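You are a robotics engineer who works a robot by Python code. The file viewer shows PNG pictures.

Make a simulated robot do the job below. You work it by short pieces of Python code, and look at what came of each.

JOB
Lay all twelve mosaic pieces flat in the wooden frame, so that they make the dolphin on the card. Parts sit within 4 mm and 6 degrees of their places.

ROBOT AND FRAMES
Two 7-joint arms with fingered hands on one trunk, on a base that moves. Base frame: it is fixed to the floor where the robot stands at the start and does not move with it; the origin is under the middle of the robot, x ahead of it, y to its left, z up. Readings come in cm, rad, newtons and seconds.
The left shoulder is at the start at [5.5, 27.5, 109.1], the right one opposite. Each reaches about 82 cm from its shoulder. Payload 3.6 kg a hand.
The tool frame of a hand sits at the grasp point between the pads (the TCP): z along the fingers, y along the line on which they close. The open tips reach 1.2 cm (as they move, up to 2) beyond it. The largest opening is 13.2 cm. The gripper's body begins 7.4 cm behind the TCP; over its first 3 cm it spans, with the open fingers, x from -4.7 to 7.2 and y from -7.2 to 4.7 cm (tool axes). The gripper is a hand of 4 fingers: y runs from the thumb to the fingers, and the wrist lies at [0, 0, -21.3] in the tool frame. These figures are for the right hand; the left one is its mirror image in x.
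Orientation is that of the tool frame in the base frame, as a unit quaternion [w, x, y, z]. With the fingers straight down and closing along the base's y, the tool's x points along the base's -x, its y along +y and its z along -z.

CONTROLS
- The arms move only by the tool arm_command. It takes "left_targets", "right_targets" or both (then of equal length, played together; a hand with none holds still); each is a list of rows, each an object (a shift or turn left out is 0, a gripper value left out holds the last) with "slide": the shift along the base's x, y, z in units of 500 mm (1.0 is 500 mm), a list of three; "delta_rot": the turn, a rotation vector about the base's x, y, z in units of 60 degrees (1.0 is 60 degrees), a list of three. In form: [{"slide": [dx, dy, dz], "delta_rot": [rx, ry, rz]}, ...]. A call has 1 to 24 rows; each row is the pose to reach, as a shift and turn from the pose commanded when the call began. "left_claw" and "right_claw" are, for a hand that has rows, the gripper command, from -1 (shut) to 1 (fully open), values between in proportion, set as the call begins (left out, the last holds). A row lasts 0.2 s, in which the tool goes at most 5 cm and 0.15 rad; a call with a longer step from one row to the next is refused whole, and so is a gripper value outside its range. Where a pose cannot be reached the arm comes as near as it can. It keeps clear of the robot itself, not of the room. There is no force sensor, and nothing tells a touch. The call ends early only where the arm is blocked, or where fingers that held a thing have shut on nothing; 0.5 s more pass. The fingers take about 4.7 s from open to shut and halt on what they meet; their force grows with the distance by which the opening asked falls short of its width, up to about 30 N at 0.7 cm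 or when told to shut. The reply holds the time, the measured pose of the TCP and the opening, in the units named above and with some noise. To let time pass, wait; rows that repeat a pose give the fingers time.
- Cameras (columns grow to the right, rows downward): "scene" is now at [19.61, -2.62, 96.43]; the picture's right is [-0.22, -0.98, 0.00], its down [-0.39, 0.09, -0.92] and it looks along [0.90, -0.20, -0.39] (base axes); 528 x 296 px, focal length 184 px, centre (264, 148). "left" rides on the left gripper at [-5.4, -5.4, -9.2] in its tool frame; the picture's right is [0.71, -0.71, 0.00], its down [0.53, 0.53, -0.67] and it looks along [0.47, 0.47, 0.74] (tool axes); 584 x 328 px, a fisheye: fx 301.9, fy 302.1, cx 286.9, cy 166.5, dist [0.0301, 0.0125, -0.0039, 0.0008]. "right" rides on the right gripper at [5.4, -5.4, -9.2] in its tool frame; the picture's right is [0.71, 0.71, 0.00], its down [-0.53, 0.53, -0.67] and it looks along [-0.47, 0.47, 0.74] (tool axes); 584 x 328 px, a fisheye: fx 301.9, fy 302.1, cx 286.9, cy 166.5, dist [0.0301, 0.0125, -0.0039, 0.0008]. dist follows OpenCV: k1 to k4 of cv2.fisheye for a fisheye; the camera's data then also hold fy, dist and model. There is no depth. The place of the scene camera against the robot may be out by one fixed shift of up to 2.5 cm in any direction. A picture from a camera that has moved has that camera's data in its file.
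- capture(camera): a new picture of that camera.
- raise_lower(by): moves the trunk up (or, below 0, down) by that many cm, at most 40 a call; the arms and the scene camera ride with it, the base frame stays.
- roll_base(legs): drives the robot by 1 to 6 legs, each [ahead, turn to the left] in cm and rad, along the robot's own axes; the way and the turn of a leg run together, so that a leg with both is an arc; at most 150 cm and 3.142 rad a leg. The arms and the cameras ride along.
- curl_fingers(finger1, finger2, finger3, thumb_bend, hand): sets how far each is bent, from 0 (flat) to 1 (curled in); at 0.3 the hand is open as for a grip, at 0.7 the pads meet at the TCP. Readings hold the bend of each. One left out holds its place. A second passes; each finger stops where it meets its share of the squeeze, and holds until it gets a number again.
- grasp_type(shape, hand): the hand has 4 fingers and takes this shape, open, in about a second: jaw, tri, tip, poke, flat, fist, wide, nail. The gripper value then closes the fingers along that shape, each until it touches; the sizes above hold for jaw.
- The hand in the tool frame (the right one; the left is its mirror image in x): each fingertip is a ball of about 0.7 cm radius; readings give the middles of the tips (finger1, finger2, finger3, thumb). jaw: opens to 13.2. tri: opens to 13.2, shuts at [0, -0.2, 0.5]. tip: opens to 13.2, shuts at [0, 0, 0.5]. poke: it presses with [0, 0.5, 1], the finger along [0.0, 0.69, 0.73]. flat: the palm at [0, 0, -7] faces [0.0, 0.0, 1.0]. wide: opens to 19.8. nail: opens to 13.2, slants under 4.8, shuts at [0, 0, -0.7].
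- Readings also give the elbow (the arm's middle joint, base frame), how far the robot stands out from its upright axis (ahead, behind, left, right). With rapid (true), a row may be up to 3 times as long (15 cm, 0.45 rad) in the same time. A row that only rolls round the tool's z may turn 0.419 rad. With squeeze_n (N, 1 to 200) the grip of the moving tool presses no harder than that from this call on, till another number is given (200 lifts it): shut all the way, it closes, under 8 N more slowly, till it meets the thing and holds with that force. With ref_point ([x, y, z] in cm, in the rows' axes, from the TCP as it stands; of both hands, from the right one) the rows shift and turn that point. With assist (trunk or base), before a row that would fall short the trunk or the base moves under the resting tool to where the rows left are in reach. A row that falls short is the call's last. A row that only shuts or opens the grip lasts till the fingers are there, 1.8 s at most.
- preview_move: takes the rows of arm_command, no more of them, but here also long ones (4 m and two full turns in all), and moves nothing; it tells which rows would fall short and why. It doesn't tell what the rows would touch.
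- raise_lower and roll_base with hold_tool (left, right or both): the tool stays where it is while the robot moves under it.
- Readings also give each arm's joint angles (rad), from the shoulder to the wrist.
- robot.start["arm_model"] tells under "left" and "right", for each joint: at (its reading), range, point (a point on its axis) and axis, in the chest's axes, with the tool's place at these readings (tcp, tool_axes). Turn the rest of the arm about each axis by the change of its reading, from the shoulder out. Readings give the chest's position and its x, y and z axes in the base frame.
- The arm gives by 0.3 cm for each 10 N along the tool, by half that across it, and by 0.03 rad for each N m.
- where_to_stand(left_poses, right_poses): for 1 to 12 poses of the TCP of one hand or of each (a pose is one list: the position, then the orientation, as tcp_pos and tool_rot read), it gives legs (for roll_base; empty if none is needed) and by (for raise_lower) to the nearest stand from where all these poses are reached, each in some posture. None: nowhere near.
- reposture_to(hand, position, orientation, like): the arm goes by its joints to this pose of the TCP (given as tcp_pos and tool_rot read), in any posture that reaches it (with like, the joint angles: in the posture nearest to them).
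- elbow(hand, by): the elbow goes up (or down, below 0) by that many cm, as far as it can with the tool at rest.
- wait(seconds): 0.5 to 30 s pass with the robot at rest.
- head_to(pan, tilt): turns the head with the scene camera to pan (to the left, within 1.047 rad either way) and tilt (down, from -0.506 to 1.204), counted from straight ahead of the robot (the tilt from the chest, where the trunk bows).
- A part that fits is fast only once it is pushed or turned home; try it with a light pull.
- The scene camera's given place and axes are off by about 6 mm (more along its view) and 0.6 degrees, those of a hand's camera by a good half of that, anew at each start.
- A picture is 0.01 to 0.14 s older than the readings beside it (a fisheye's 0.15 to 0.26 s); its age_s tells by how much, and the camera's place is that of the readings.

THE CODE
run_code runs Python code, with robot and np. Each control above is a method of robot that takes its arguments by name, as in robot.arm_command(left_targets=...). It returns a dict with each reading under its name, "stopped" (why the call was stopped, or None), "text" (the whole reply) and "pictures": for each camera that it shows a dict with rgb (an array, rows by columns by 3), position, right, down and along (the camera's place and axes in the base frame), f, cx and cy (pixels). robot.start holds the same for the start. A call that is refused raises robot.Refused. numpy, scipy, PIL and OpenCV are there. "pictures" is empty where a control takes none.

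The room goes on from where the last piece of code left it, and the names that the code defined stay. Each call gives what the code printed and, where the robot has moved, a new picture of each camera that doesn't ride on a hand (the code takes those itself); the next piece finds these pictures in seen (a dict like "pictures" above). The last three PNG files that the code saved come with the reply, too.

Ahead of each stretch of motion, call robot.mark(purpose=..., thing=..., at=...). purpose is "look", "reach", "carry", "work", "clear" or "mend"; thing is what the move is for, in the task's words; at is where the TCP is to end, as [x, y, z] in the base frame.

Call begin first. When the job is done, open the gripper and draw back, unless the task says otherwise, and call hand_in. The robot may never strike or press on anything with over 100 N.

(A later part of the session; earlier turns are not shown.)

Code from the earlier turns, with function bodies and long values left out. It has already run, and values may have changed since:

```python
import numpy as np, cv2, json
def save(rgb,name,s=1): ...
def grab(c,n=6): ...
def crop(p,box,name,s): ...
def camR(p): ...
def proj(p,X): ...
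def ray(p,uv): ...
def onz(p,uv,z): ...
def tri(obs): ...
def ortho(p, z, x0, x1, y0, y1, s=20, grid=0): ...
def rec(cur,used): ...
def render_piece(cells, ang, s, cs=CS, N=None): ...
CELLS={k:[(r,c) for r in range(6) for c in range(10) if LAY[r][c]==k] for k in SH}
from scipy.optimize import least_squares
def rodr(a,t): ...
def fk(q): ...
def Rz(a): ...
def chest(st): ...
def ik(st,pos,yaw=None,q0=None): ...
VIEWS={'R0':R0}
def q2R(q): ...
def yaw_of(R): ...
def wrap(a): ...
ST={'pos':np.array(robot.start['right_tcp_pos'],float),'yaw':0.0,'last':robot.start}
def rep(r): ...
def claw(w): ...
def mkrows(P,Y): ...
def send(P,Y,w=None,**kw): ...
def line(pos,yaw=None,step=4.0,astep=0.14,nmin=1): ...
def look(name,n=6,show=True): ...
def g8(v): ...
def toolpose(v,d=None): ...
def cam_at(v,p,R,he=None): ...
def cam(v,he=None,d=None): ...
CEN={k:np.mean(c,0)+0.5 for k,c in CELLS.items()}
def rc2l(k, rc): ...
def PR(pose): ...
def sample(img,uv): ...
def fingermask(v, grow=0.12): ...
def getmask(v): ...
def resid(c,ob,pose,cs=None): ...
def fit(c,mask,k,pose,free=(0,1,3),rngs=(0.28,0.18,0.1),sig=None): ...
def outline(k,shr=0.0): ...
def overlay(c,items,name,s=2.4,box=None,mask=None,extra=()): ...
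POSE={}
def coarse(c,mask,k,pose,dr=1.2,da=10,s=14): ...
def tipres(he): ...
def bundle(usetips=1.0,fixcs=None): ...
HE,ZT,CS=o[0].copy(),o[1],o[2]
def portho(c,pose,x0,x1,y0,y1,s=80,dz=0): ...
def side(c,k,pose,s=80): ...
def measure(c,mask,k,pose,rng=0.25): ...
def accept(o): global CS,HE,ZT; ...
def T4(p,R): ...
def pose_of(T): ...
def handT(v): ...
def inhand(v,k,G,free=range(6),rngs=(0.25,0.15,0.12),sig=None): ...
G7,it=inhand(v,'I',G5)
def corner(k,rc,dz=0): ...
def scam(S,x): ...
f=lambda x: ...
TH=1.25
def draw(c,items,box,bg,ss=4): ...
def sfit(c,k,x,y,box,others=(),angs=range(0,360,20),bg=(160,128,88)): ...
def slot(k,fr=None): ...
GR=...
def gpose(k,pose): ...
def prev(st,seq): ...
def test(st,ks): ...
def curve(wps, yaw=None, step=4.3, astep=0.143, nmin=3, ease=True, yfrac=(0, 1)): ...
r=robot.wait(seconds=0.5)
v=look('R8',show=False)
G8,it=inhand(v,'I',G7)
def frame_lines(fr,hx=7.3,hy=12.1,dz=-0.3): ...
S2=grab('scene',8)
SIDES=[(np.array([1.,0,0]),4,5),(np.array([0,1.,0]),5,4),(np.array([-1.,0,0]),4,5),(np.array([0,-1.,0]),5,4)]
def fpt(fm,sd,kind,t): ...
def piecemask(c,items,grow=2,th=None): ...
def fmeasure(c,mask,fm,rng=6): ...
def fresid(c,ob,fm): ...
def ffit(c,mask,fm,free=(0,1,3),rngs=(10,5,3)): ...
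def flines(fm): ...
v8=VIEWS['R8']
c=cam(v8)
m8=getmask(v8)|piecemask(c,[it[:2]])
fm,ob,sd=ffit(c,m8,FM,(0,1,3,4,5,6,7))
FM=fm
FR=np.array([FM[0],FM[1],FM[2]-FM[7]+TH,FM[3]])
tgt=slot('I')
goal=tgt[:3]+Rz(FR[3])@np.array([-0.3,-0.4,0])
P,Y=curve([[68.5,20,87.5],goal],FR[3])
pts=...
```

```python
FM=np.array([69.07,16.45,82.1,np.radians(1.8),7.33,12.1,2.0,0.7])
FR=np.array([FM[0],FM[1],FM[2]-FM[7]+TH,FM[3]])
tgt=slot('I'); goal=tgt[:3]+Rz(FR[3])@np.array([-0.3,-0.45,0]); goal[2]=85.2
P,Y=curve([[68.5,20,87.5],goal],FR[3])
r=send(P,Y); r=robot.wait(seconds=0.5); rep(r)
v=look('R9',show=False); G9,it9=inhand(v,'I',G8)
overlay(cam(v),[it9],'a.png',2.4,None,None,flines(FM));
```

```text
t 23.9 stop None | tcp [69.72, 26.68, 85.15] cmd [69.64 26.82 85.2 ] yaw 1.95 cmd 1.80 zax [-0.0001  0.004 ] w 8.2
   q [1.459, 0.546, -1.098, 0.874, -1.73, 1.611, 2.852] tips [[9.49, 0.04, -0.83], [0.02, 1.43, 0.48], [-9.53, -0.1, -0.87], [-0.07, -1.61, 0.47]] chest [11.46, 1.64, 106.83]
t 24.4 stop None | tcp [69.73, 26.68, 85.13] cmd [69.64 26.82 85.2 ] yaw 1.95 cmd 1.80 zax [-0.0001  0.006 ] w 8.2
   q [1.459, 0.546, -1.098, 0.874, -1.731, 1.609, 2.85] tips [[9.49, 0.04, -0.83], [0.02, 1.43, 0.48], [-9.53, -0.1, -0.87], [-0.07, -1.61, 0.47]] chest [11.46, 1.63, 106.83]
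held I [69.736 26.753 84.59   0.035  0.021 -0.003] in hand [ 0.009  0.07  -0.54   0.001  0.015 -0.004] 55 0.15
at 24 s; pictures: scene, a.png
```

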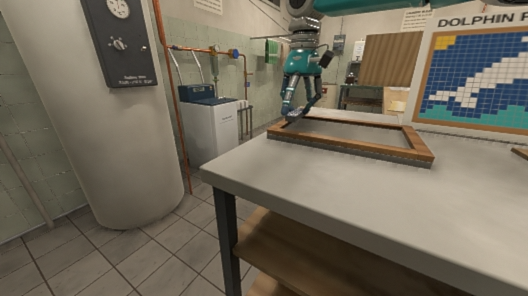

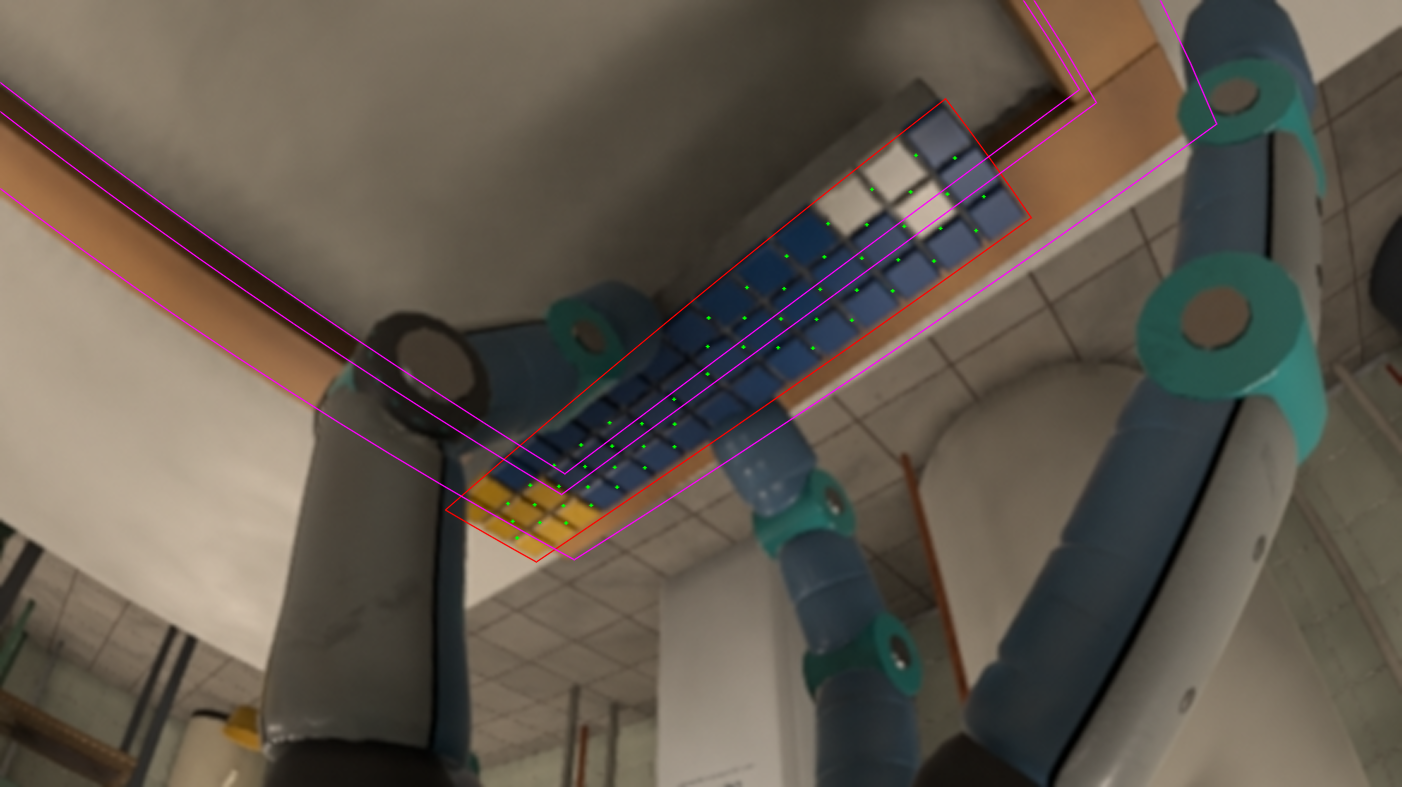

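```python
def fmeasure(c,mask,fm,rng=6):
    out=[]; ss=np.arange(-rng-4,rng+4.01,0.25); cl=Rz(-fm[3])@(c['position']-fm[:3])
    for sd,(n,i,j) in enumerate(SIDES):
        inner=cl@n<fm[i]
        for kind in (0,1,2):
            if kind==1 and not inner: continue
            ext=fm[j]-0.4+(fm[6] if kind==2 else 0)
            for t in np.arange(-ext,ext+.01,0.4):
                u,u2,ui,ub,uo=proj(c,fpt(fm,[sd]*5,[kind,kind,0,1,2],[t,t+.1,t,t,t]))
                if not(-8<u[0]<592 and -8<u[1]<336): continue
                tt=(u2-u)/np.linalg.norm(u2-u); nn=np.array([-tt[1],tt[0]]); nn*=np.sign(nn@(uo-ui))
                if kind<2 and inner and abs((ui-ub)@nn)<3.2: continue
                if kind==0 and not inner and cl@n<fm[i]+0.3: continue
                if kind==2 and -0.3<cl@n-fm[i]-fm[6]<4: continue
                uv=u+ss[:,None,None]*nn+np.linspace(-2,2,5)[None,:,None]*tt
                bad=((uv.min(-1)<0)|(uv[...,0]>583)|(uv[...,1]>327)|mask[np.clip(np.round(uv[...,1]).astype(int),0,327),np.clip(np.round(uv[...,0]).astype(int),0,583)]).any(1)
                pr=sample(c['rgb'],uv).mean(1); wood=(pr[:,0]-pr[:,2])/(pr[:,0]+pr[:,2]+1)
                if kind==0: y=pr[:,0] if inner else pr[:,0]-1.25*pr[:,2]
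                elif kind==1: y=-pr[:,2]
                else: y=1.25*pr[:,2]-pr[:,0] if cl@n<fm[i]+fm[6] else -pr[:,0]
                g=np.r_[np.zeros(4),y[8:]-y[:-8],np.zeros(4)]; g[bad]=0; q=int(np.argmax(g[14:-14]))+14
                if q<=14 or q>=len(g)-15 or g[q]<7 or bad[q-10:q+11].any(): continue
                wa,wb=wood[q-11],wood[q+11]
                if kind==0 and (wb<0.25 or (not inner and wa>0.22)): continue
                if kind==1 and (wa>0.22 or wb<0.22): continue
                if kind==2 and wa<0.25: continue
                w=np.clip(g[q-9:q+10]-0.5*g[q],0,None); d=(w@ss[q-9:q+10])/w.sum()
                out.append((sd,kind,t,*(u+nn*d),*nn))
    return np.array(out).reshape(-1,7)
v9=VIEWS['R9']; m9=getmask(v9)|piecemask(cam(v9),[it9[:2]]); MS={'R8':m8,'R9':m9}
def fbundle(fm,names,rngs=(9,6,3,3)):
    ds=np.zeros((len(names),6)); fm=fm.copy()
    for rg in rngs:
        obs=[fmeasure(cam(VIEWS[n],d=d),MS[n],fm,rg) for n,d in zip(names,ds)]
        def f(x):
            D=x[8:].reshape(-1,6); e=np.concatenate([fresid(cam(VIEWS[n],d=d),ob,x[:8]) for n,d,ob in zip(names,D,obs)])/(0.13*rg)
            return np.r_[np.sign(e)*np.sqrt(2*np.log1p(e*e/2)),(D/[.07,.07,.05,.003,.003,.003]).ravel()]
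        r=least_squares(f,np.r_[fm,ds.ravel()],x_scale='jac'); fm=r.x[:8]; ds=r.x[8:].reshape(-1,6)
    print('frame',np.round(fm,3),'sd',np.round(np.sqrt(np.diag(np.linalg.inv(r.jac.T@r.jac)))[:8],3),'\n',np.round(ds,3))
    for n,d,ob in zip(names,ds,obs):
        e=fresid(cam(VIEWS[n],d=d),ob,fm); print(n,{(int(a),int(b)):(int(((ob[:,0]==a)&(ob[:,1]==b)).sum()),round(float(np.median(e[(ob[:,0]==a)&(ob[:,1]==b)])),2)) for a,b in ob[:,:2]})
    return fm,ds,obs
f0=FM.copy(); f0[2]=81.85; f0[1]+=0.15; f0[0]+=0.1
fm,ds,obs=fbundle(f0,['R8','R9'])
overlay(cam(v9,d=ds[1]),[],'a.png',2.4,None,m9,flines(fm));overlay(cam(v8,d=ds[0]),[],'b.png',2.4,None,None,flines(fm));
```

```text
frame [69.245 16.366 82.154  0.035  7.24  12.016  1.957  0.917] sd [0.053 0.057 0.085 0.002 0.037 0.056 0.011 0.008] 
 [[ 0.119 -0.002 -0.054 -0.001  0.    -0.003]
 [-0.119  0.002  0.054  0.001  0.001 -0.001]]
R8 {(0, 0): (27, 0.07), (0, 1): (28, -0.1), (0, 2): (30, 0.02), (1, 0): (14, 0.26), (1, 1): (12, 0.09), (1, 2): (28, -0.16), (2, 0): (5, 0.0), (2, 1): (1, -0.01), (2, 2): (26, -0.04), (3, 0): (6, 0.01)}
R9 {(0, 0): (22, -0.03), (0, 1): (25, -0.01), (0, 2): (21, 0.04), (1, 0): (3, -0.24), (1, 1): (1, 0.17), (1, 2): (27, 0.04), (2, 0): (5, -0.13), (2, 1): (4, 0.15), (2, 2): (2, -0.02)}
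at 24 s; pictures: a.png, b.png
```

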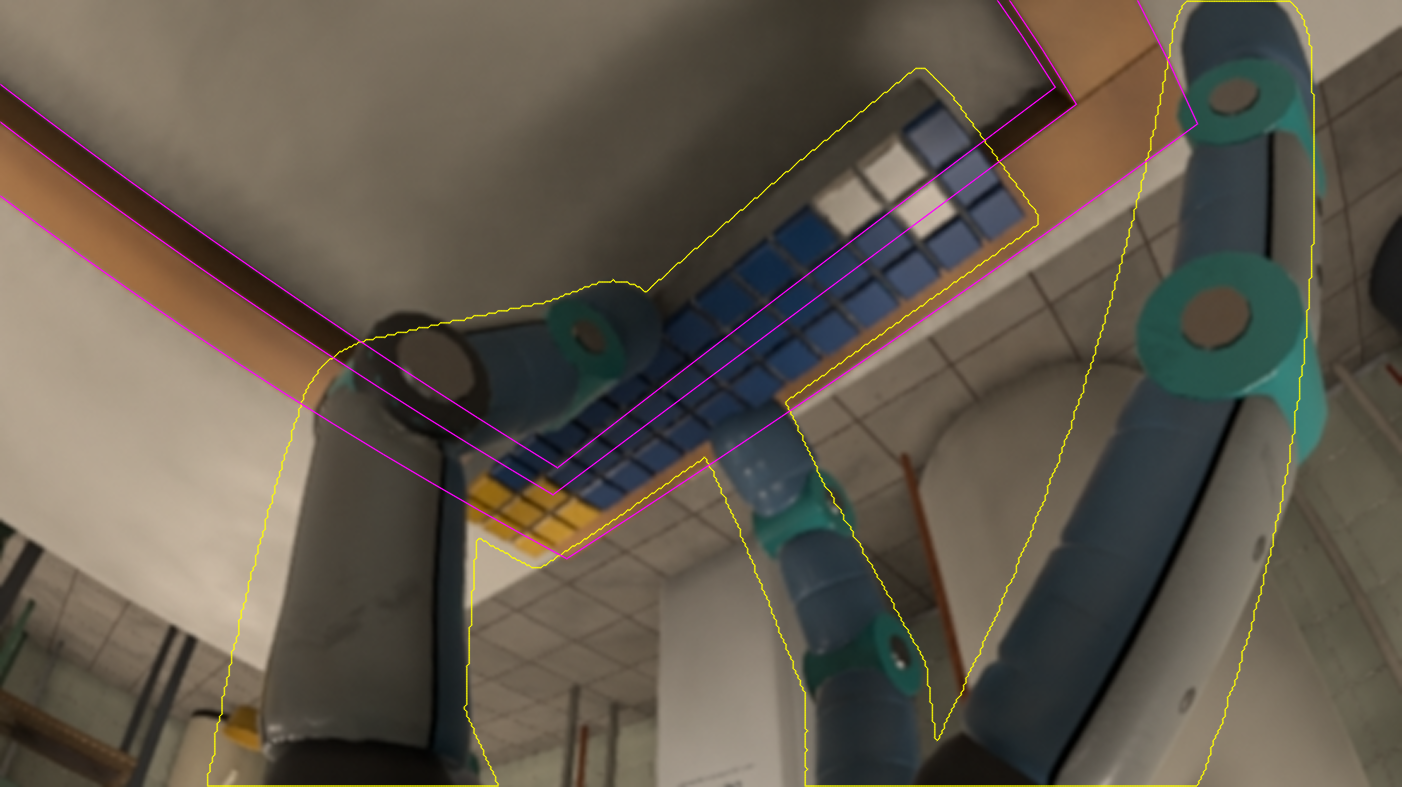

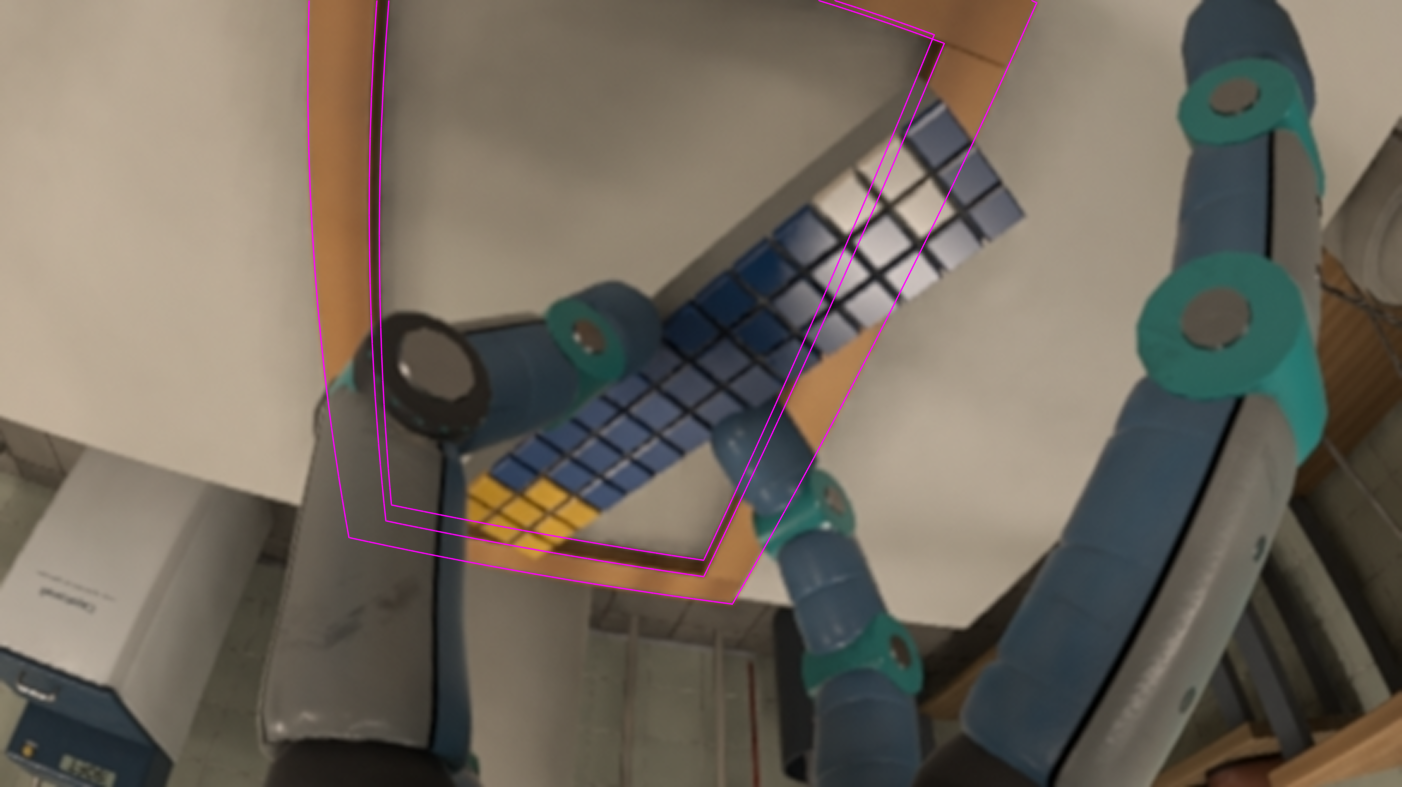

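```python
FD=np.array([7.3,12.1,1.975,0.92]); ZL=0.30; TH=1.22
FW=np.array([69.36,16.37,82.03,0.035,0,0])   # frame pose in the readings' frame (rim top)
LAID={}  # pose of laid pieces in the frame
def nom(k): return np.r_[(np.array([3,5])-CEN[k])*CS,ZL,0,0,0]
def camF(v,fw):  # camera in frame coordinates
    p,R=toolpose(v); pf,Rf=PR(fw); return cam_at(v,Rf.T@(p-pf),Rf.T@R)
def rob(e): return np.sign(e)*np.sqrt(2*np.log1p(e*e/2))
def observe(v,held=None,G=None,show='a.png',rngs=((9,.3),(5,.2),(3,.12),(3,.1)),psig=0.06,quiet=False):
    global FW
    mask=getmask(v).copy(); G2=None
    if held:
        G2,it=inhand(v,held,G); mask|=piecemask(cam(v),[it[:2]]); v['held']=(held,G2,it[2])
    fw=FW.copy(); fw[4:]=0; ks=list(LAID); L={k:LAID[k].copy() for k in ks}; fm=np.r_[0,0,0,0,FD]
    for rg,pr in rngs:
        c=camF(v,fw); fo=fmeasure(c,mask|piecemask(c,[(k,L[k]) for k in ks],0),fm,rg)
        po={k:measure(c,mask,k,L[k],pr) for k in ks} if (rg<9 or len(fo)<15) else {}; po={k:o_ for k,o_ in po.items() if len(o_)>=4}; kk=list(po)
        def un(x): return {k:np.array([x[6+3*i],x[7+3*i],ZL,x[8+3*i],0,0]) for i,k in enumerate(kk)}
        def f(x):
            c=camF(v,x[:6]); ps=un(x)
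            return np.concatenate([rob(fresid(c,fo,fm)/(0.13*rg))]+[rob(resid(c,po[k],ps[k])/(3*pr)) for k in kk]+[(x[:6]-np.r_[FW[:4],0,0])/[.3,.3,.15,.01,.003,.003]]+[rob((ps[k]-LAID[k])[[0,1,3]]/[psig,psig,psig/4]) for k in kk])
        r=least_squares(f,np.concatenate([fw]+[L[k][[0,1,3]] for k in kk]),x_scale='jac'); fw=r.x[:6]; L.update(un(r.x))
    sd=np.sqrt(np.diag(np.linalg.inv(r.jac.T@r.jac))); c=camF(v,fw); FW=fw.copy(); v.update(fw=fw,fo=fo,po=po,L={k:L[k].copy() for k in L},allmask=mask)
    print('frame',np.round(fw,3),'sd',np.round(sd[:4],3),'edges',len(fo),'rms %.2f'%(1.48*np.median(np.abs(fresid(c,fo,fm))) if len(fo) else 0))
    for k in kk:
        LAID[k]=L[k]; e=L[k]-nom(k); print('  laid',k,'off mm %.1f %.1f deg %.2f'%(e[0]*10,e[1]*10,np.degrees(e[3])),'n',len(po[k]),'rms %.2f'%(1.48*np.median(np.abs(resid(c,po[k],L[k])))))
    items=[(k,L[k],po.get(k)) for k in ks]; H=None
    if held:
        H=pose_of(np.linalg.inv(T4(*PR(fw)))@handT(v)@G2); e=H-nom(held); v['H']=H
        print('  HELD',held,'off mm %.1f %.1f up %.1f deg %.2f tilt %.2f %.2f'%(e[0]*10,e[1]*10,e[2]*10,*np.degrees(e[3:]))); items.append((held,H,it[2]))
    tp=pose_of(np.linalg.inv(T4(*PR(fw)))@handT(v)); v['tcpF']=tp; print('  tcp in frame',np.round(tp,3))
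    if show: overlay({**c,'rgb':255*(np.clip(c['rgb'],0,255)/255)**0.75},items,show,2.4,None,None,flines(fm))
    return G2,H
G,H=observe(v9,'I',G9,show=None)
def shift(d,dyaw=0,n=3):  # d in frame axes
    return line(ST['pos']+Rz(FW[3])@np.array(d,float),ST['yaw']+dyaw,nmin=n)
def settle():
    r=robot.wait(seconds=0.5); rep(r)
e=H-nom('I')
P,Y=shift([-0.25-e[0],-0.3-e[1],0.5-e[2]],-e[3],4)
r=send(P,Y); settle()
v=look('R10',show=False); G,H=observe(v,'I',G)
```

```text
held I [69.736 26.753 84.59   0.035  0.021 -0.003] in hand [ 0.009  0.07  -0.54   0.001  0.015 -0.004] 55 0.15
frame [69.424 16.338 82.009  0.036 -0.001 -0.   ] sd [0.018 0.014 0.013 0.001] edges 111 rms 0.09
  HELD I off mm -5.1 -4.1 up 22.9 deg -0.07 tilt 1.25 -0.20
  tcp in frame [ 0.682 10.322  3.128 -0.002  0.007  0.   ]
t 25.4 stop None | tcp [70.03, 26.91, 83.27] cmd [69.9  26.94 83.41] yaw 2.06 cmd 1.87 zax [-0.002  0.002] w 8.2
   q [1.44, 0.527, -1.108, 0.838, -1.74, 1.578, 2.827] tips [[9.49, 0.04, -0.83], [0.02, 1.43, 0.48], [-9.53, -0.1, -0.87], [-0.07, -1.61, 0.47]] chest [11.46, 1.63, 106.84]
t 25.9 stop None | tcp [70.04, 26.89, 83.27] cmd [69.9  26.94 83.41] yaw 2.06 cmd 1.87 zax [-0.0021  0.004 ] w 8.2
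   q [1.44, 0.527, -1.108, 0.84, -1.74, 1.578, 2.827] tips [[9.49, 0.04, -0.83], [0.02, 1.43, 0.48], [-9.53, -0.1, -0.87], [-0.07, -1.61, 0.47]] chest [11.45, 1.63, 106.83]
held I [70.045 26.955 82.736  0.037  0.02  -0.001] in hand [ 0.009  0.062 -0.535  0.001  0.016 -0.003] 56 0.15
frame [69.42  16.494 81.956  0.037 -0.003 -0.   ] sd [0.018 0.013 0.009 0.001] edges 111 rms 0.15
  HELD I off mm -1.9 -3.7 up 5.1 deg 0.03 tilt 1.30 -0.08
  tcp in frame [ 1.002 10.362  1.343 -0.001  0.007  0.002]
at 26 s; pictures: scene, a.png
```

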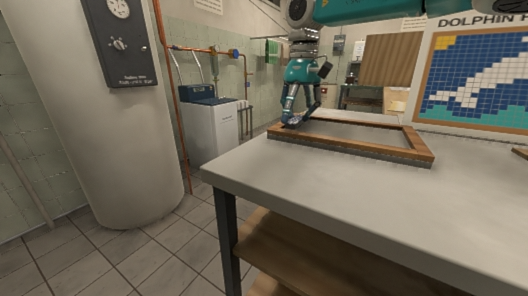

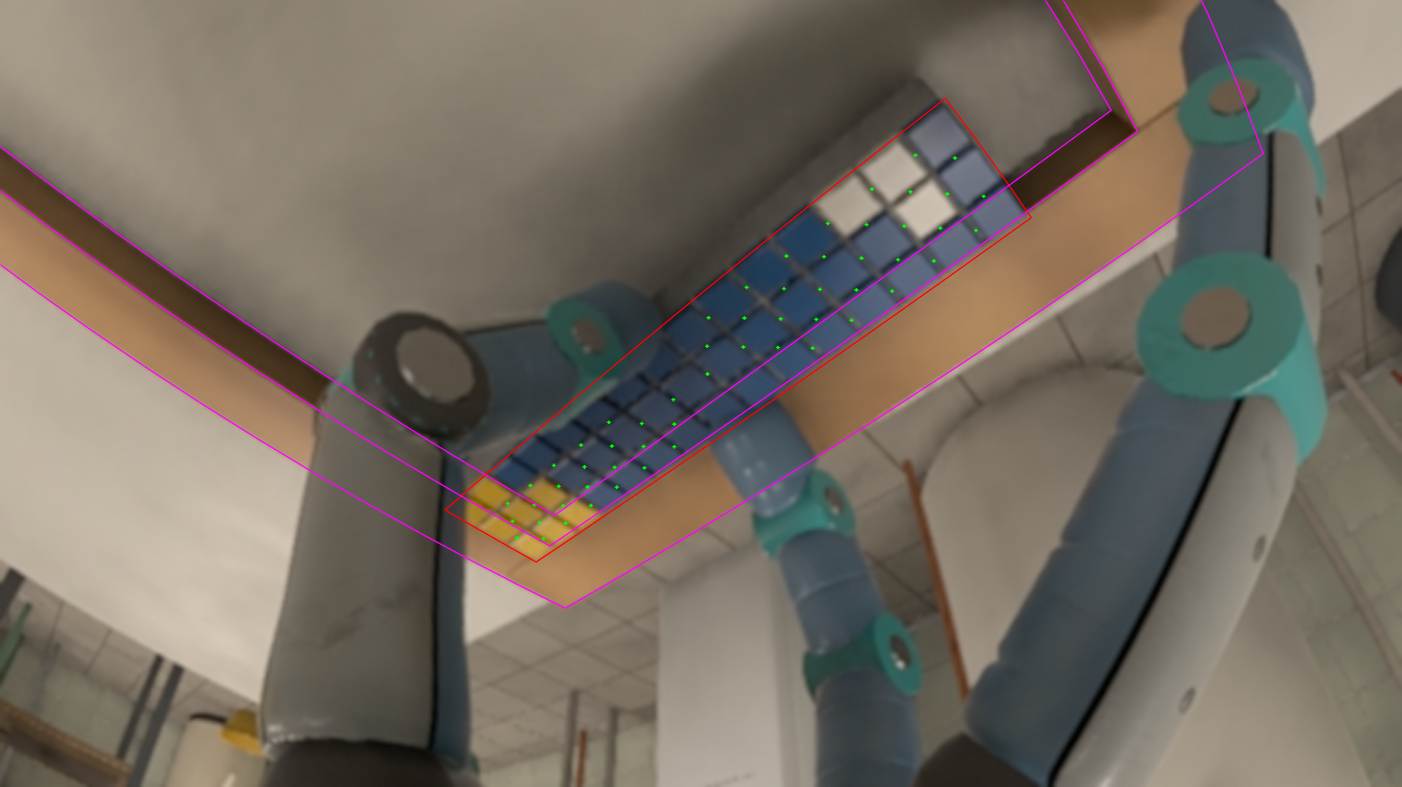

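```python
e=H-nom('I')
P,Y=shift([0.15-e[0],0.17-e[1],-0.05],0,3)
r=send(P,Y); settle()
v=look('R11',show=False); G,H=observe(v,'I',G)
```

```text
t 26.7 stop None | tcp [70.3, 27.34, 83.53] cmd [70.22 27.49 83.36] yaw 1.95 cmd 1.87 zax [-0.0001  0.004 ] w 8.2
   q [1.454, 0.501, -1.11, 0.78, -1.742, 1.574, 2.801] tips [[9.49, 0.04, -0.83], [0.02, 1.43, 0.48], [-9.53, -0.1, -0.87], [-0.07, -1.61, 0.47]] chest [11.44, 1.61, 106.84]
t 27.2 stop None | tcp [70.3, 27.34, 83.53] cmd [70.22 27.49 83.36] yaw 2.06 cmd 1.87 zax [-0.0001  0.006 ] w 8.2
   q [1.454, 0.501, -1.11, 0.782, -1.742, 1.574, 2.801] tips [[9.49, 0.04, -0.83], [0.02, 1.43, 0.48], [-9.53, -0.1, -0.87], [-0.07, -1.61, 0.47]] chest [11.44, 1.61, 106.84]
held I [70.308 27.38  82.998  0.037  0.02  -0.003] in hand [ 0.009  0.037 -0.532  0.001  0.014 -0.004] 55 0.14
frame [69.475 16.456 82.099  0.038 -0.001 -0.001] sd [0.018 0.011 0.009 0.001] edges 110 rms 0.15
  HELD I off mm 0.5 0.8 up 6.1 deg -0.02 tilt 1.18 -0.16
  tcp in frame [ 1.236 10.844  1.438 -0.002  0.007  0.001]
at 27 s; pictures: scene, a.png
```

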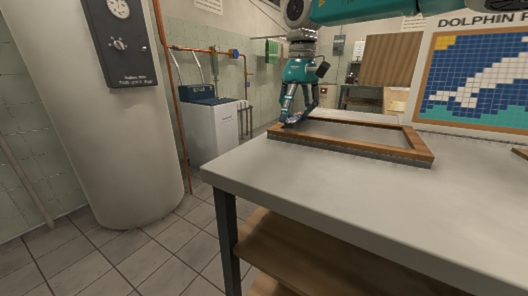

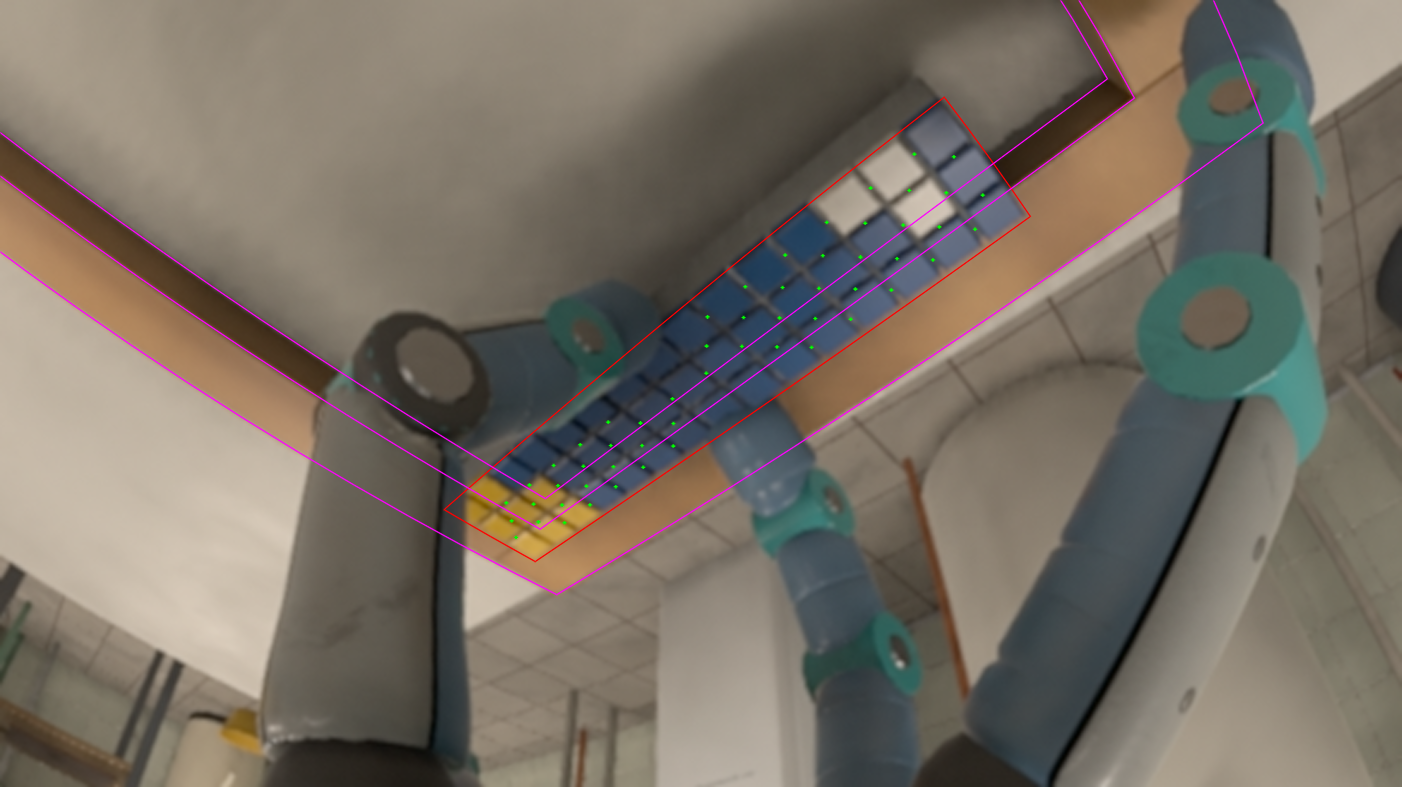

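```python
P,Y=shift([0.03,0,-0.2],0,1); r=send(P,Y)
robot.mark(purpose='clear',thing='mosaic piece I (sun)',at=[float(a) for a in ST['pos']])
r=robot.curl_fingers(finger2=0.6,thumb_bend=0.6,hand='right'); rep(r)
LAID['I']=nom('I')+[0.08,0.08,0,0,0,0]
def check(name,k):
    v=look(name,show=False); observe(v,psig=0.15)
    p,ob,sd=fit(camF(v,v['fw']),getmask(v),k,LAID[k],free=range(6),rngs=(0.2,0.12)); e=p-nom(k)
    print('  free fit',k,'off mm %.1f %.1f up %.1f deg %.2f tilt %.2f %.2f'%(e[0]*10,e[1]*10,e[2]*10,*np.degrees(e[3:])),len(ob),round(sd,2)); return v
v=check('R12','I')
```

```text
t 27.5 stop None | tcp [70.3, 27.36, 83.5] cmd [70.25 27.49 83.16] yaw 2.06 cmd 1.87 zax [-0.0001  0.006 ] w 8.2
   q [1.454, 0.497, -1.11, 0.777, -1.742, 1.573, 2.796] tips [[9.49, 0.04, -0.83], [0.02, 1.43, 0.48], [-9.53, -0.1, -0.87], [-0.07, -1.61, 0.47]] chest [11.41, 1.66, 106.8]
t 28.8 stop None | tcp [70.23, 27.52, 83.5] cmd [70.25 27.49 83.16] yaw 1.95 cmd 1.87 zax [0.0018 0.014 ] w 8.55
   q [1.456, 0.497, -1.108, 0.775, -1.742, 1.567, 2.798] tips [[9.72, 0.05, -0.97], [0.01, 2.52, 0.59], [-9.74, 0.0, -0.93], [0.0, -2.29, 0.48]] chest [11.58, 1.64, 106.86]
frame [69.293 16.559 82.08   0.033  0.006 -0.004] sd [0.019 0.012 0.01  0.001] edges 107 rms 0.21
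  laid I off mm 1.3 1.4 deg -0.07 n 71 rms 0.49
  tcp in frame [ 1.307 10.932  1.35   0.001  0.008  0.002]
  free fit I off mm 0.7 0.6 up 1.4 deg -0.02 tilt -0.09 0.04 71 0.17
at 29 s; pictures: scene, a.png
```

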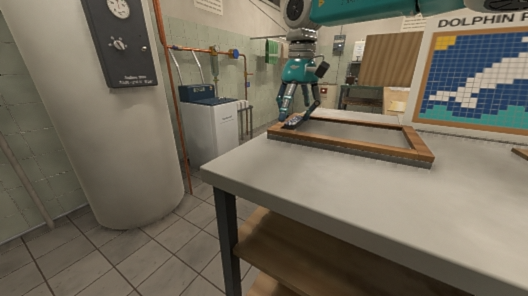

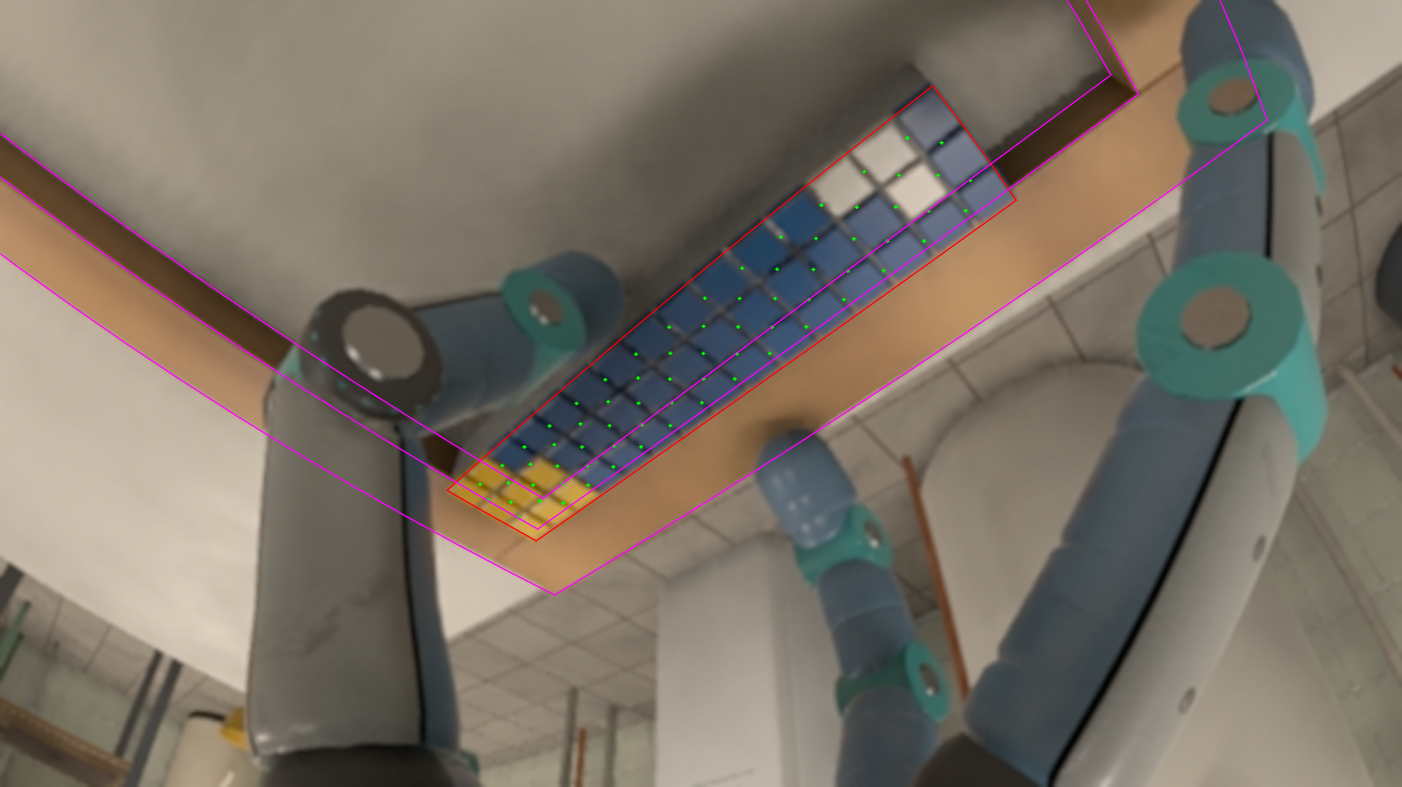

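```python
rows=[]
for nm,ks in (('R3c','IV'),('R4','IV'),('R5','IV'),('R6','V'),('R7','V'),('R2','TU')):
    v=VIEWS[nm]; c=cam(v); mk=getmask(v)
    for k in ks:
        pose,ob,sd=fit(c,mk,k,POSE[k],free=range(6),rngs=(0.25,0.15,0.12),sig=[1,1,1,1,.004,.004]); p,R=PR(pose); cl=R.T@(c['position']-p)
        pm=piecemask(c,[(k,pose)],0,1.0)
        for a,b,n in outline(k):
            for t in (0.3,0.7):
                m=a+(b-a)*t; dn_=(cl-m)@n; bottom=dn_>1.5
                if -0.5<dn_<=1.5: continue
                z=-1.3 if bottom else 0; ss=np.arange(-0.5,0.501,0.02); tg=(b-a)/CS
                if not bottom: m=a+(b-a)*(1/6 if t<.5 else .5)
                uv=proj(c,(m+[0,0,z]+ss[:,None,None]*n+np.linspace(-.25,.25,7)[None,:,None]*tg)@R.T+p); f_=np.round(uv.reshape(-1,2)).astype(int)
                if f_.min()<1 or f_[:,0].max()>582 or f_[:,1].max()>326 or mk[f_[:,1],f_[:,0]].any() or pm[f_[-70:,1],f_[-70:,0]].any(): continue
                pr=sample(c['rgb'],uv).mean(1); y=pr[:,0]-pr[:,2]; y2=pr.sum(1)
                if y[-1]<25: continue
                ds_=[]
                for yy in (y,y2):
                    g=np.r_[0,0,0,yy[6:]-yy[:-6],0,0,0]; q=np.argmax(g[10:-10])+10; w=np.clip(g[q-6:q+7]-0.7*g[q],0,None); ds_.append(w@ss[q-6:q+7]/max(w.sum(),1e-9))
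                rows.append((bottom,dn_/(cl[2]-z),*ds_,nm,k))
B=np.array([r_[1:4] for r_ in rows if r_[0]]); T_=np.array([r_[1:4] for r_ in rows if not r_[0]])
print(np.round(B[np.argsort(B[:,0])],2).tolist()); print(np.round(T_[np.argsort(T_[:,0])],2).tolist())
for j in (1,2):
    r_=least_squares(lambda x:B[:,j]-(-x[0]+(x[1]-1.3)*B[:,0]),[0.05,1.3],loss='cauchy',f_scale=0.02); print('shrink,thickness',r_.x)
    r_=least_squares(lambda x:T_[:,j]-(-x[0]-x[1]*T_[:,0]),[0.05,0],loss='cauchy',f_scale=0.02); print('tile inset, top above gap plane',r_.x)
crop({'rgb':255*(VIEWS['R12']['rgb']/255)**0.7},(340,0,490,110),'a.png',9)
crop({'rgb':255*(VIEWS['R12']['rgb']/255)**0.7},(160,150,290,255),'b.png',9)
```

```text
[[0.1, -0.09, -0.0], [0.1, -0.08, -0.01], [0.17, 0.02, -0.05], [0.17, -0.19, -0.07], [0.17, -0.26, -0.05], [0.17, -0.25, -0.08], [0.17, -0.24, -0.08], [0.17, -0.24, -0.1], [0.17, -0.22, -0.04], [0.17, -0.21, -0.09], [0.29, -0.11, -0.17], [0.29, -0.33, 0.32], [0.34, -0.04, 0.23], [0.34, -0.04, 0.22], [0.34, -0.04, 0.22], [0.34, -0.04, -0.04], [0.34, -0.05, -0.04], [0.34, -0.04, -0.03], [0.42, -0.06, 0.19], [0.42, -0.05, 0.16], [0.42, -0.06, 0.33], [0.42, -0.05, -0.01], [0.42, -0.05, 0.2], [0.44, -0.02, 0.23], [0.44, -0.04, 0.25], [0.5, -0.03, -0.02], [0.5, -0.04, -0.02], [0.5, -0.04, -0.02], [0.5, -0.03, -0.02], [0.52, -0.02, 0.33], [0.52, -0.01, 0.35], [0.52, -0.02, 0.34], [0.52, -0.0, 0.34], [0.54, -0.04, -0.03], [0.54, -0.04, -0.02], [0.73, -0.01, 0.33], [0.73, -0.01, 0.34], [0.73, -0.01, 0.35], [0.73, -0.01, 0.33], [0.82, -0.01, 0.01], [0.82, -0.01, 0.34], [0.82, 0.0, 0.32], [0.82, -0.0, 0.33], [0.82, -0.01, 0.02], [0.82, -0.0, 0.34], [0.82, -0.01, 0.33], [0.82, -0.01, 0.34], [0.87, -0.02, 0.03], [0.87, -0.06, -0.03], [0.9, 0.01, 0.35], [0.9, 0.01, 0.33], [0.9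, -0.0, 0.33], [0.9, 0.01, 0.33], [0.96, -0.06, -0.03], [0.96, -0.06, -0.02], [0.96, -0.04, -0.02], [0.96, -0.04, -0.0], [1.09, -0.06, -0.04], [1.09, -0.06, -0.04], [1.09, -0.06, -0.0], [1.09, -0.02, -0.0]]
[[-1.29, -0.08, -0.09], [-1.29, -0.08, -0.08], [-1.29, -0.08, -0.09], [-1.29, -0.08, -0.09], [-1.29, -0.09, -0.09], [-1.23, -0.1, -0.03], [-1.23, -0.12, -0.12], [-1.18, -0.12, -0.14], [-1.18, -0.12, -0.17], [-1.16, -0.08, -0.08], [-1.16, -0.08, -0.08], [-1.16, -0.09, -0.09], [-1.16, -0.09, -0.09], [-1.16, -0.1, -0.1], [-1.16, -0.08, -0.08], [-1.16, -0.08, -0.08], [-1.16, -0.09, -0.09], [-1.16, -0.09, -0.09], [-1.16, -0.08, -0.09], [-1.16, -0.09, -0.09], [-1.16, -0.09, -0.09], [-1.09, -0.11, -0.11], [-1.09, -0.12, -0.13], [-1.09, -0.02, 0.39], [-1.09, -0.02, 0.39], [-1.02, -0.09, -0.09], [-1.02, -0.08, -0.09], [-1.02, -0.08, -0.08], [-1.02, -0.08, -0.09], [-1.02, -0.08, -0.08], [-1.02, -0.08, -0.09], [-1.01, 0.4, -0.04], [-0.74, -0.07, -0.06], [-0.74, -0.06, -0.06], [-0.74, -0.07, -0.06], [-0.74, -0.07, -0.07], [-0.69, -0.07, -0.07], [-0.69, -0.07, -0.08], [-0.69, -0.07, -0.08], [-0.68, -0.06, 0.35], [-0.68, -0.08, -0.05], [-0.68, -0.06, 0.35], [-0.68, -0.07, 0.31], [-0.68, -0.07, -0.05], [-0.68, -0.07, 0.29], [-0.59, -0.07, -0.07], [-0.59, -0.07, -0.07], [-0.59, -0.07, -0.06], [-0.59, -0.08, -0.08], [-0.59, -0.08, -0.07], [-0.59, -0.07, -0.06], [-0.57, -0.08, -0.08], [-0.57, -0.06, -0.18], [-0.57, -0.06, -0.18], [-0.57, -0.01, -0.09], [-0.5, -0.07, -0.05], [-0.32, -0.04, -0.02], [-0.32, -0.05, 0.02], [-0.32, -0.07, -0.05], [-0.32, -0.07, -0.06], [-0.32, -0.07, -0.04], [-0.32, -0.06, -0.05], [-0.32, -0.07, -0.06], [-0.32, -0.07, -0.06], [-0.15, -0.07, -0.09], [-0.15, -0.06, -0.13], [-0.12, -0.1, -0.37], [-0.12, -0.1, 0.31], [-0.12, -0.08, 0.34], [-0.12, -0.08, 0.35], [-0.12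, -0.08, 0.29], [-0.12, -0.08, 0.34]]
shrink,thickness [0.07524378 1.38080788]
tile inset, top above gap plane [ 0.06060241 -0.02104834]
shrink,thickness [0.04691282 1.34194749]
tile inset, top above gap plane [ 0.04426569 -0.03725282]
at 29 s; pictures: a.png, b.png
```

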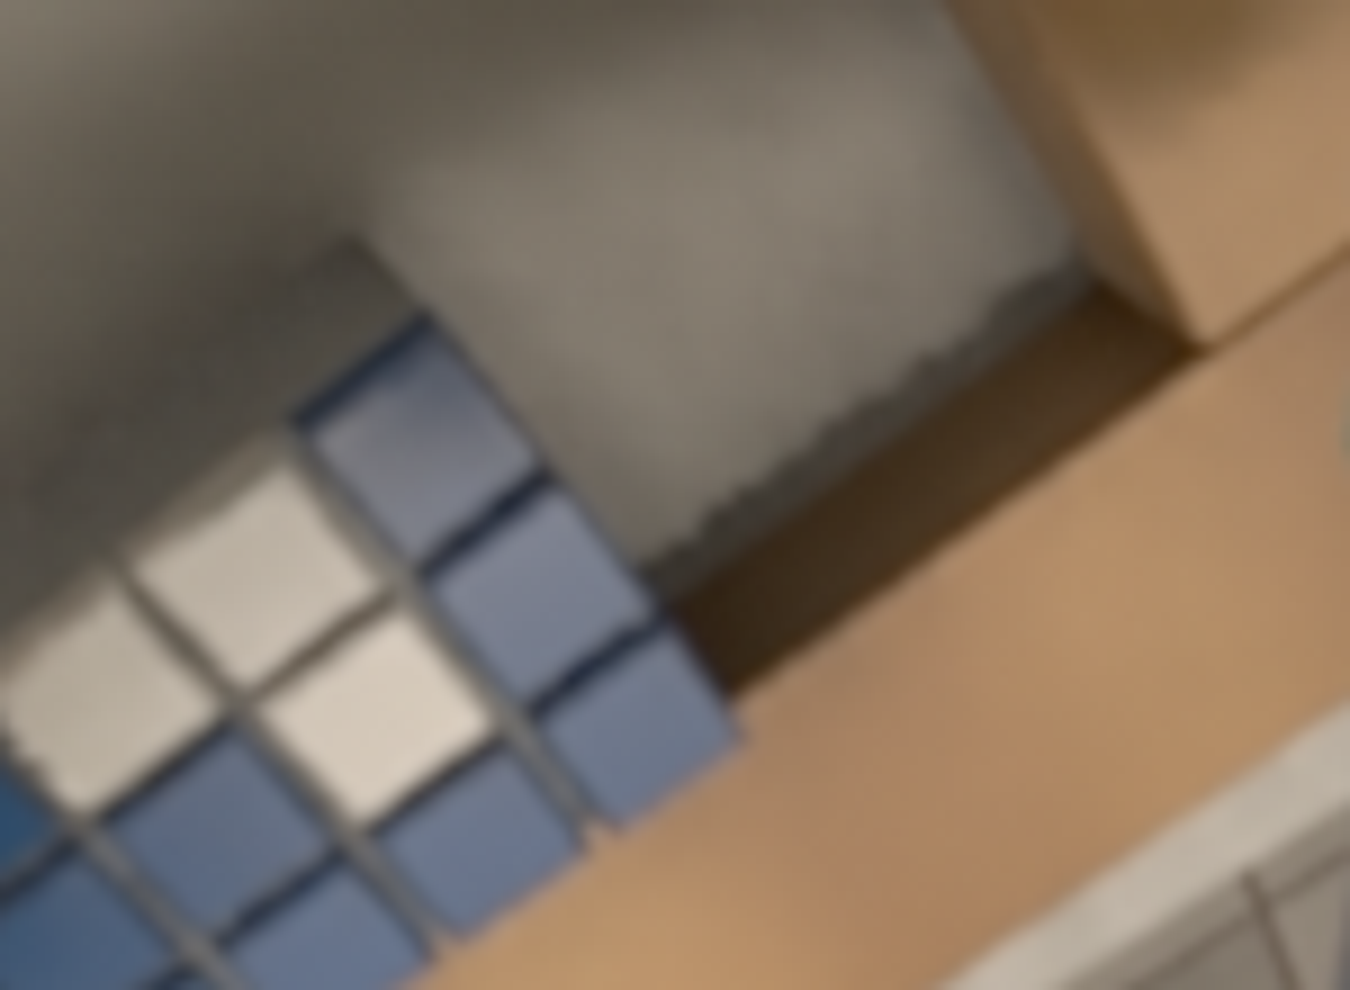

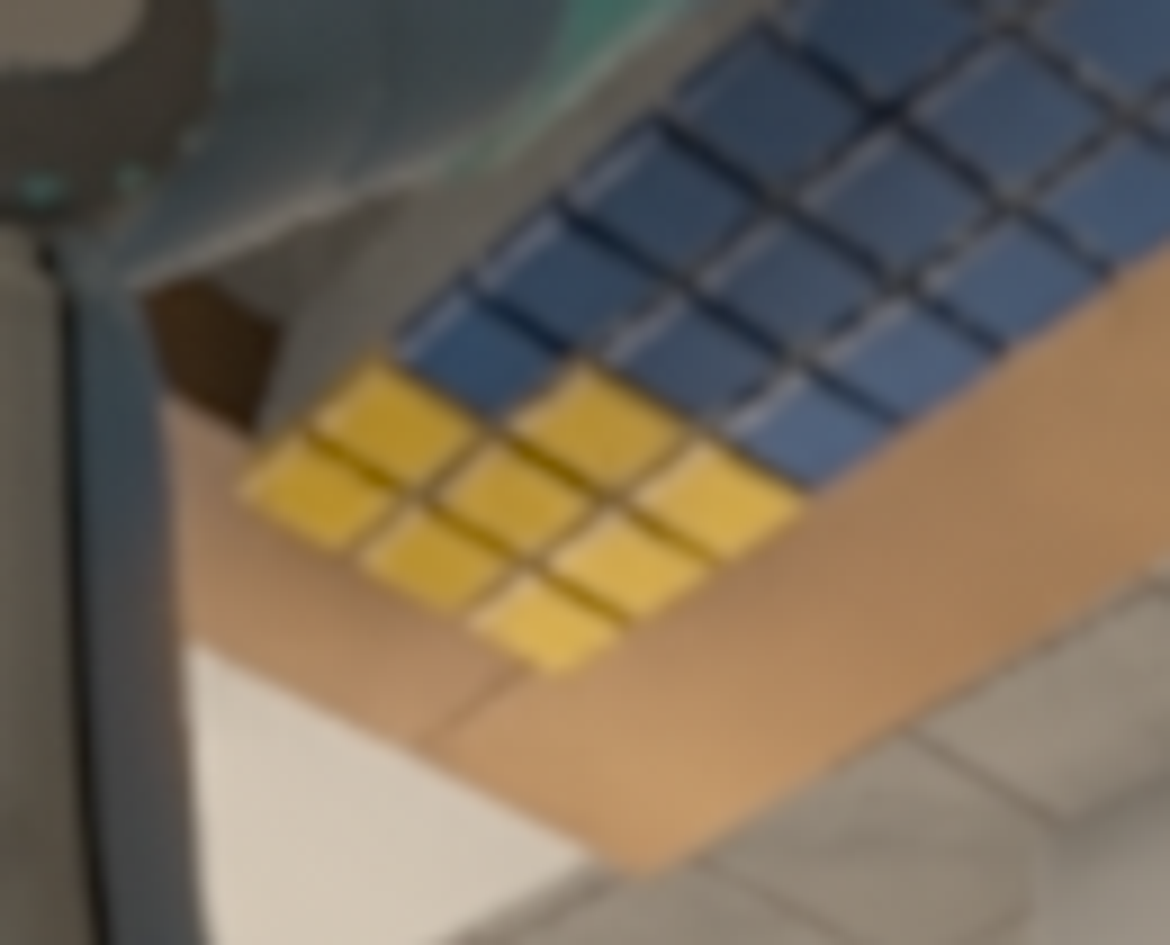

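```python
ZL=0.45; TH=1.38; SHR=0.055; LAID['I']=nom('I')+[0.07,0.06,0,0,0,0]
GZ=0.47
def gpose(k,pose,near=None):
    rc,a,w=GR[k]; p,R=PR(pose); y=wrap(pose[3])+np.radians(a)
    if near is not None: y=near+wrap(y-near)
    return R@(rc2l(k,rc)*CS)+p+[0,0,GZ],y
def safe_send(P,Y,**kw):
    t=robot.preview_move(right_targets=mkrows(P,Y))['text']
    if 'every row is in reach' not in t: raise RuntimeError(t)
    return send(P,Y,**kw)
def seeboard(v,k,dr=1.0,da=6,show='a.png',others=True):
    c=cam(v); mk=getmask(v); items=[]
    p,e=coarse(c,mk,k,POSE[k],dr,da) if dr else (POSE[k],0)
    p,ob,sd=fit(c,mk,k,p,free=(0,1,2,3),rngs=(0.28,0.2,0.12,0.1),sig=[1,1,.5,1,1,1]); print('board',k,'was',np.round(POSE[k][:4],2),'now',np.round(p[:4],3),len(ob),round(sd,2)); items.append((k,p,ob))
    d=p-POSE[k]; d[3:]=0
    if others: items+=[(j,POSE[j]+d,None) for j in POSE if j!=k and j not in LAID and np.linalg.norm(POSE[j][:2]-p[:2])<20]
    g,y=gpose(k,p,ST['yaw']); tp=pose_of(handT(v)); dp=g-tp[:3]; dy=wrap(y-tp[3]); print('  to go',np.round(dp,2),round(np.degrees(dy),2))
    v['board']=(k,p,ob)
    if show: overlay({**c,'rgb':255*(np.clip(c['rgb'],0,255)/255)**0.8},items,show,2.4,None,mk)
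    return p,dp,dy
k='T'; g,y=gpose(k,POSE[k])
robot.mark(purpose='reach',thing='mosaic piece T',at=[float(a) for a in g])
P,Y=curve([ST['pos']+[-0.3,-0.6,5],[66,-8,89],g+[0,0,5],g+[0,0,3.2]],np.radians(196),astep=0.149)
print(len(P),np.round(P[:3],2))
r=safe_send(P,Y,w=8.2); settle()
v=look('T1',show=False); p,dp,dy=seeboard(v,k)
```

```text
24 [[70.21 27.4  83.92]
 [70.08 26.95 85.48]
 [69.79 24.9  86.9 ]]
t 34.1 stop None | tcp [66.45, -23.22, 85.55] cmd [ 66.27 -23.    85.68] yaw -163.90 cmd 196.00 zax [-0.002  -0.0003] w 8.21
   q [0.737, 2.187, -1.161, 2.122, -1.248, 0.986, -0.998] tips [[9.65, 0.0, -0.97], [-0.02, 4.8, 0.52], [-9.57, 0.0, -0.87], [-0.02, -4.79, 0.58]] chest [11.58, 1.6, 106.86]
t 34.6 stop None | tcp [66.46, -23.22, 85.55] cmd [ 66.27 -23.    85.68] yaw -164.02 cmd 196.00 zax [-0.002  -0.0003] w 8.21
   q [0.737, 2.187, -1.161, 2.122, -1.248, 0.986, -0.997] tips [[9.65, 0.0, -0.97], [-0.02, 4.8, 0.52], [-9.57, 0.0, -0.87], [-0.02, -4.79, 0.58]] chest [11.59, 1.6, 106.86]
board T was [ 66.72 -23.85  82.01   2.06] now [ 67.021 -24.16   82.014   2.057] 72 0.12
  to go [ 0.11 -0.09 -3.07] 11.85
at 35 s; pictures: scene, a.png
```

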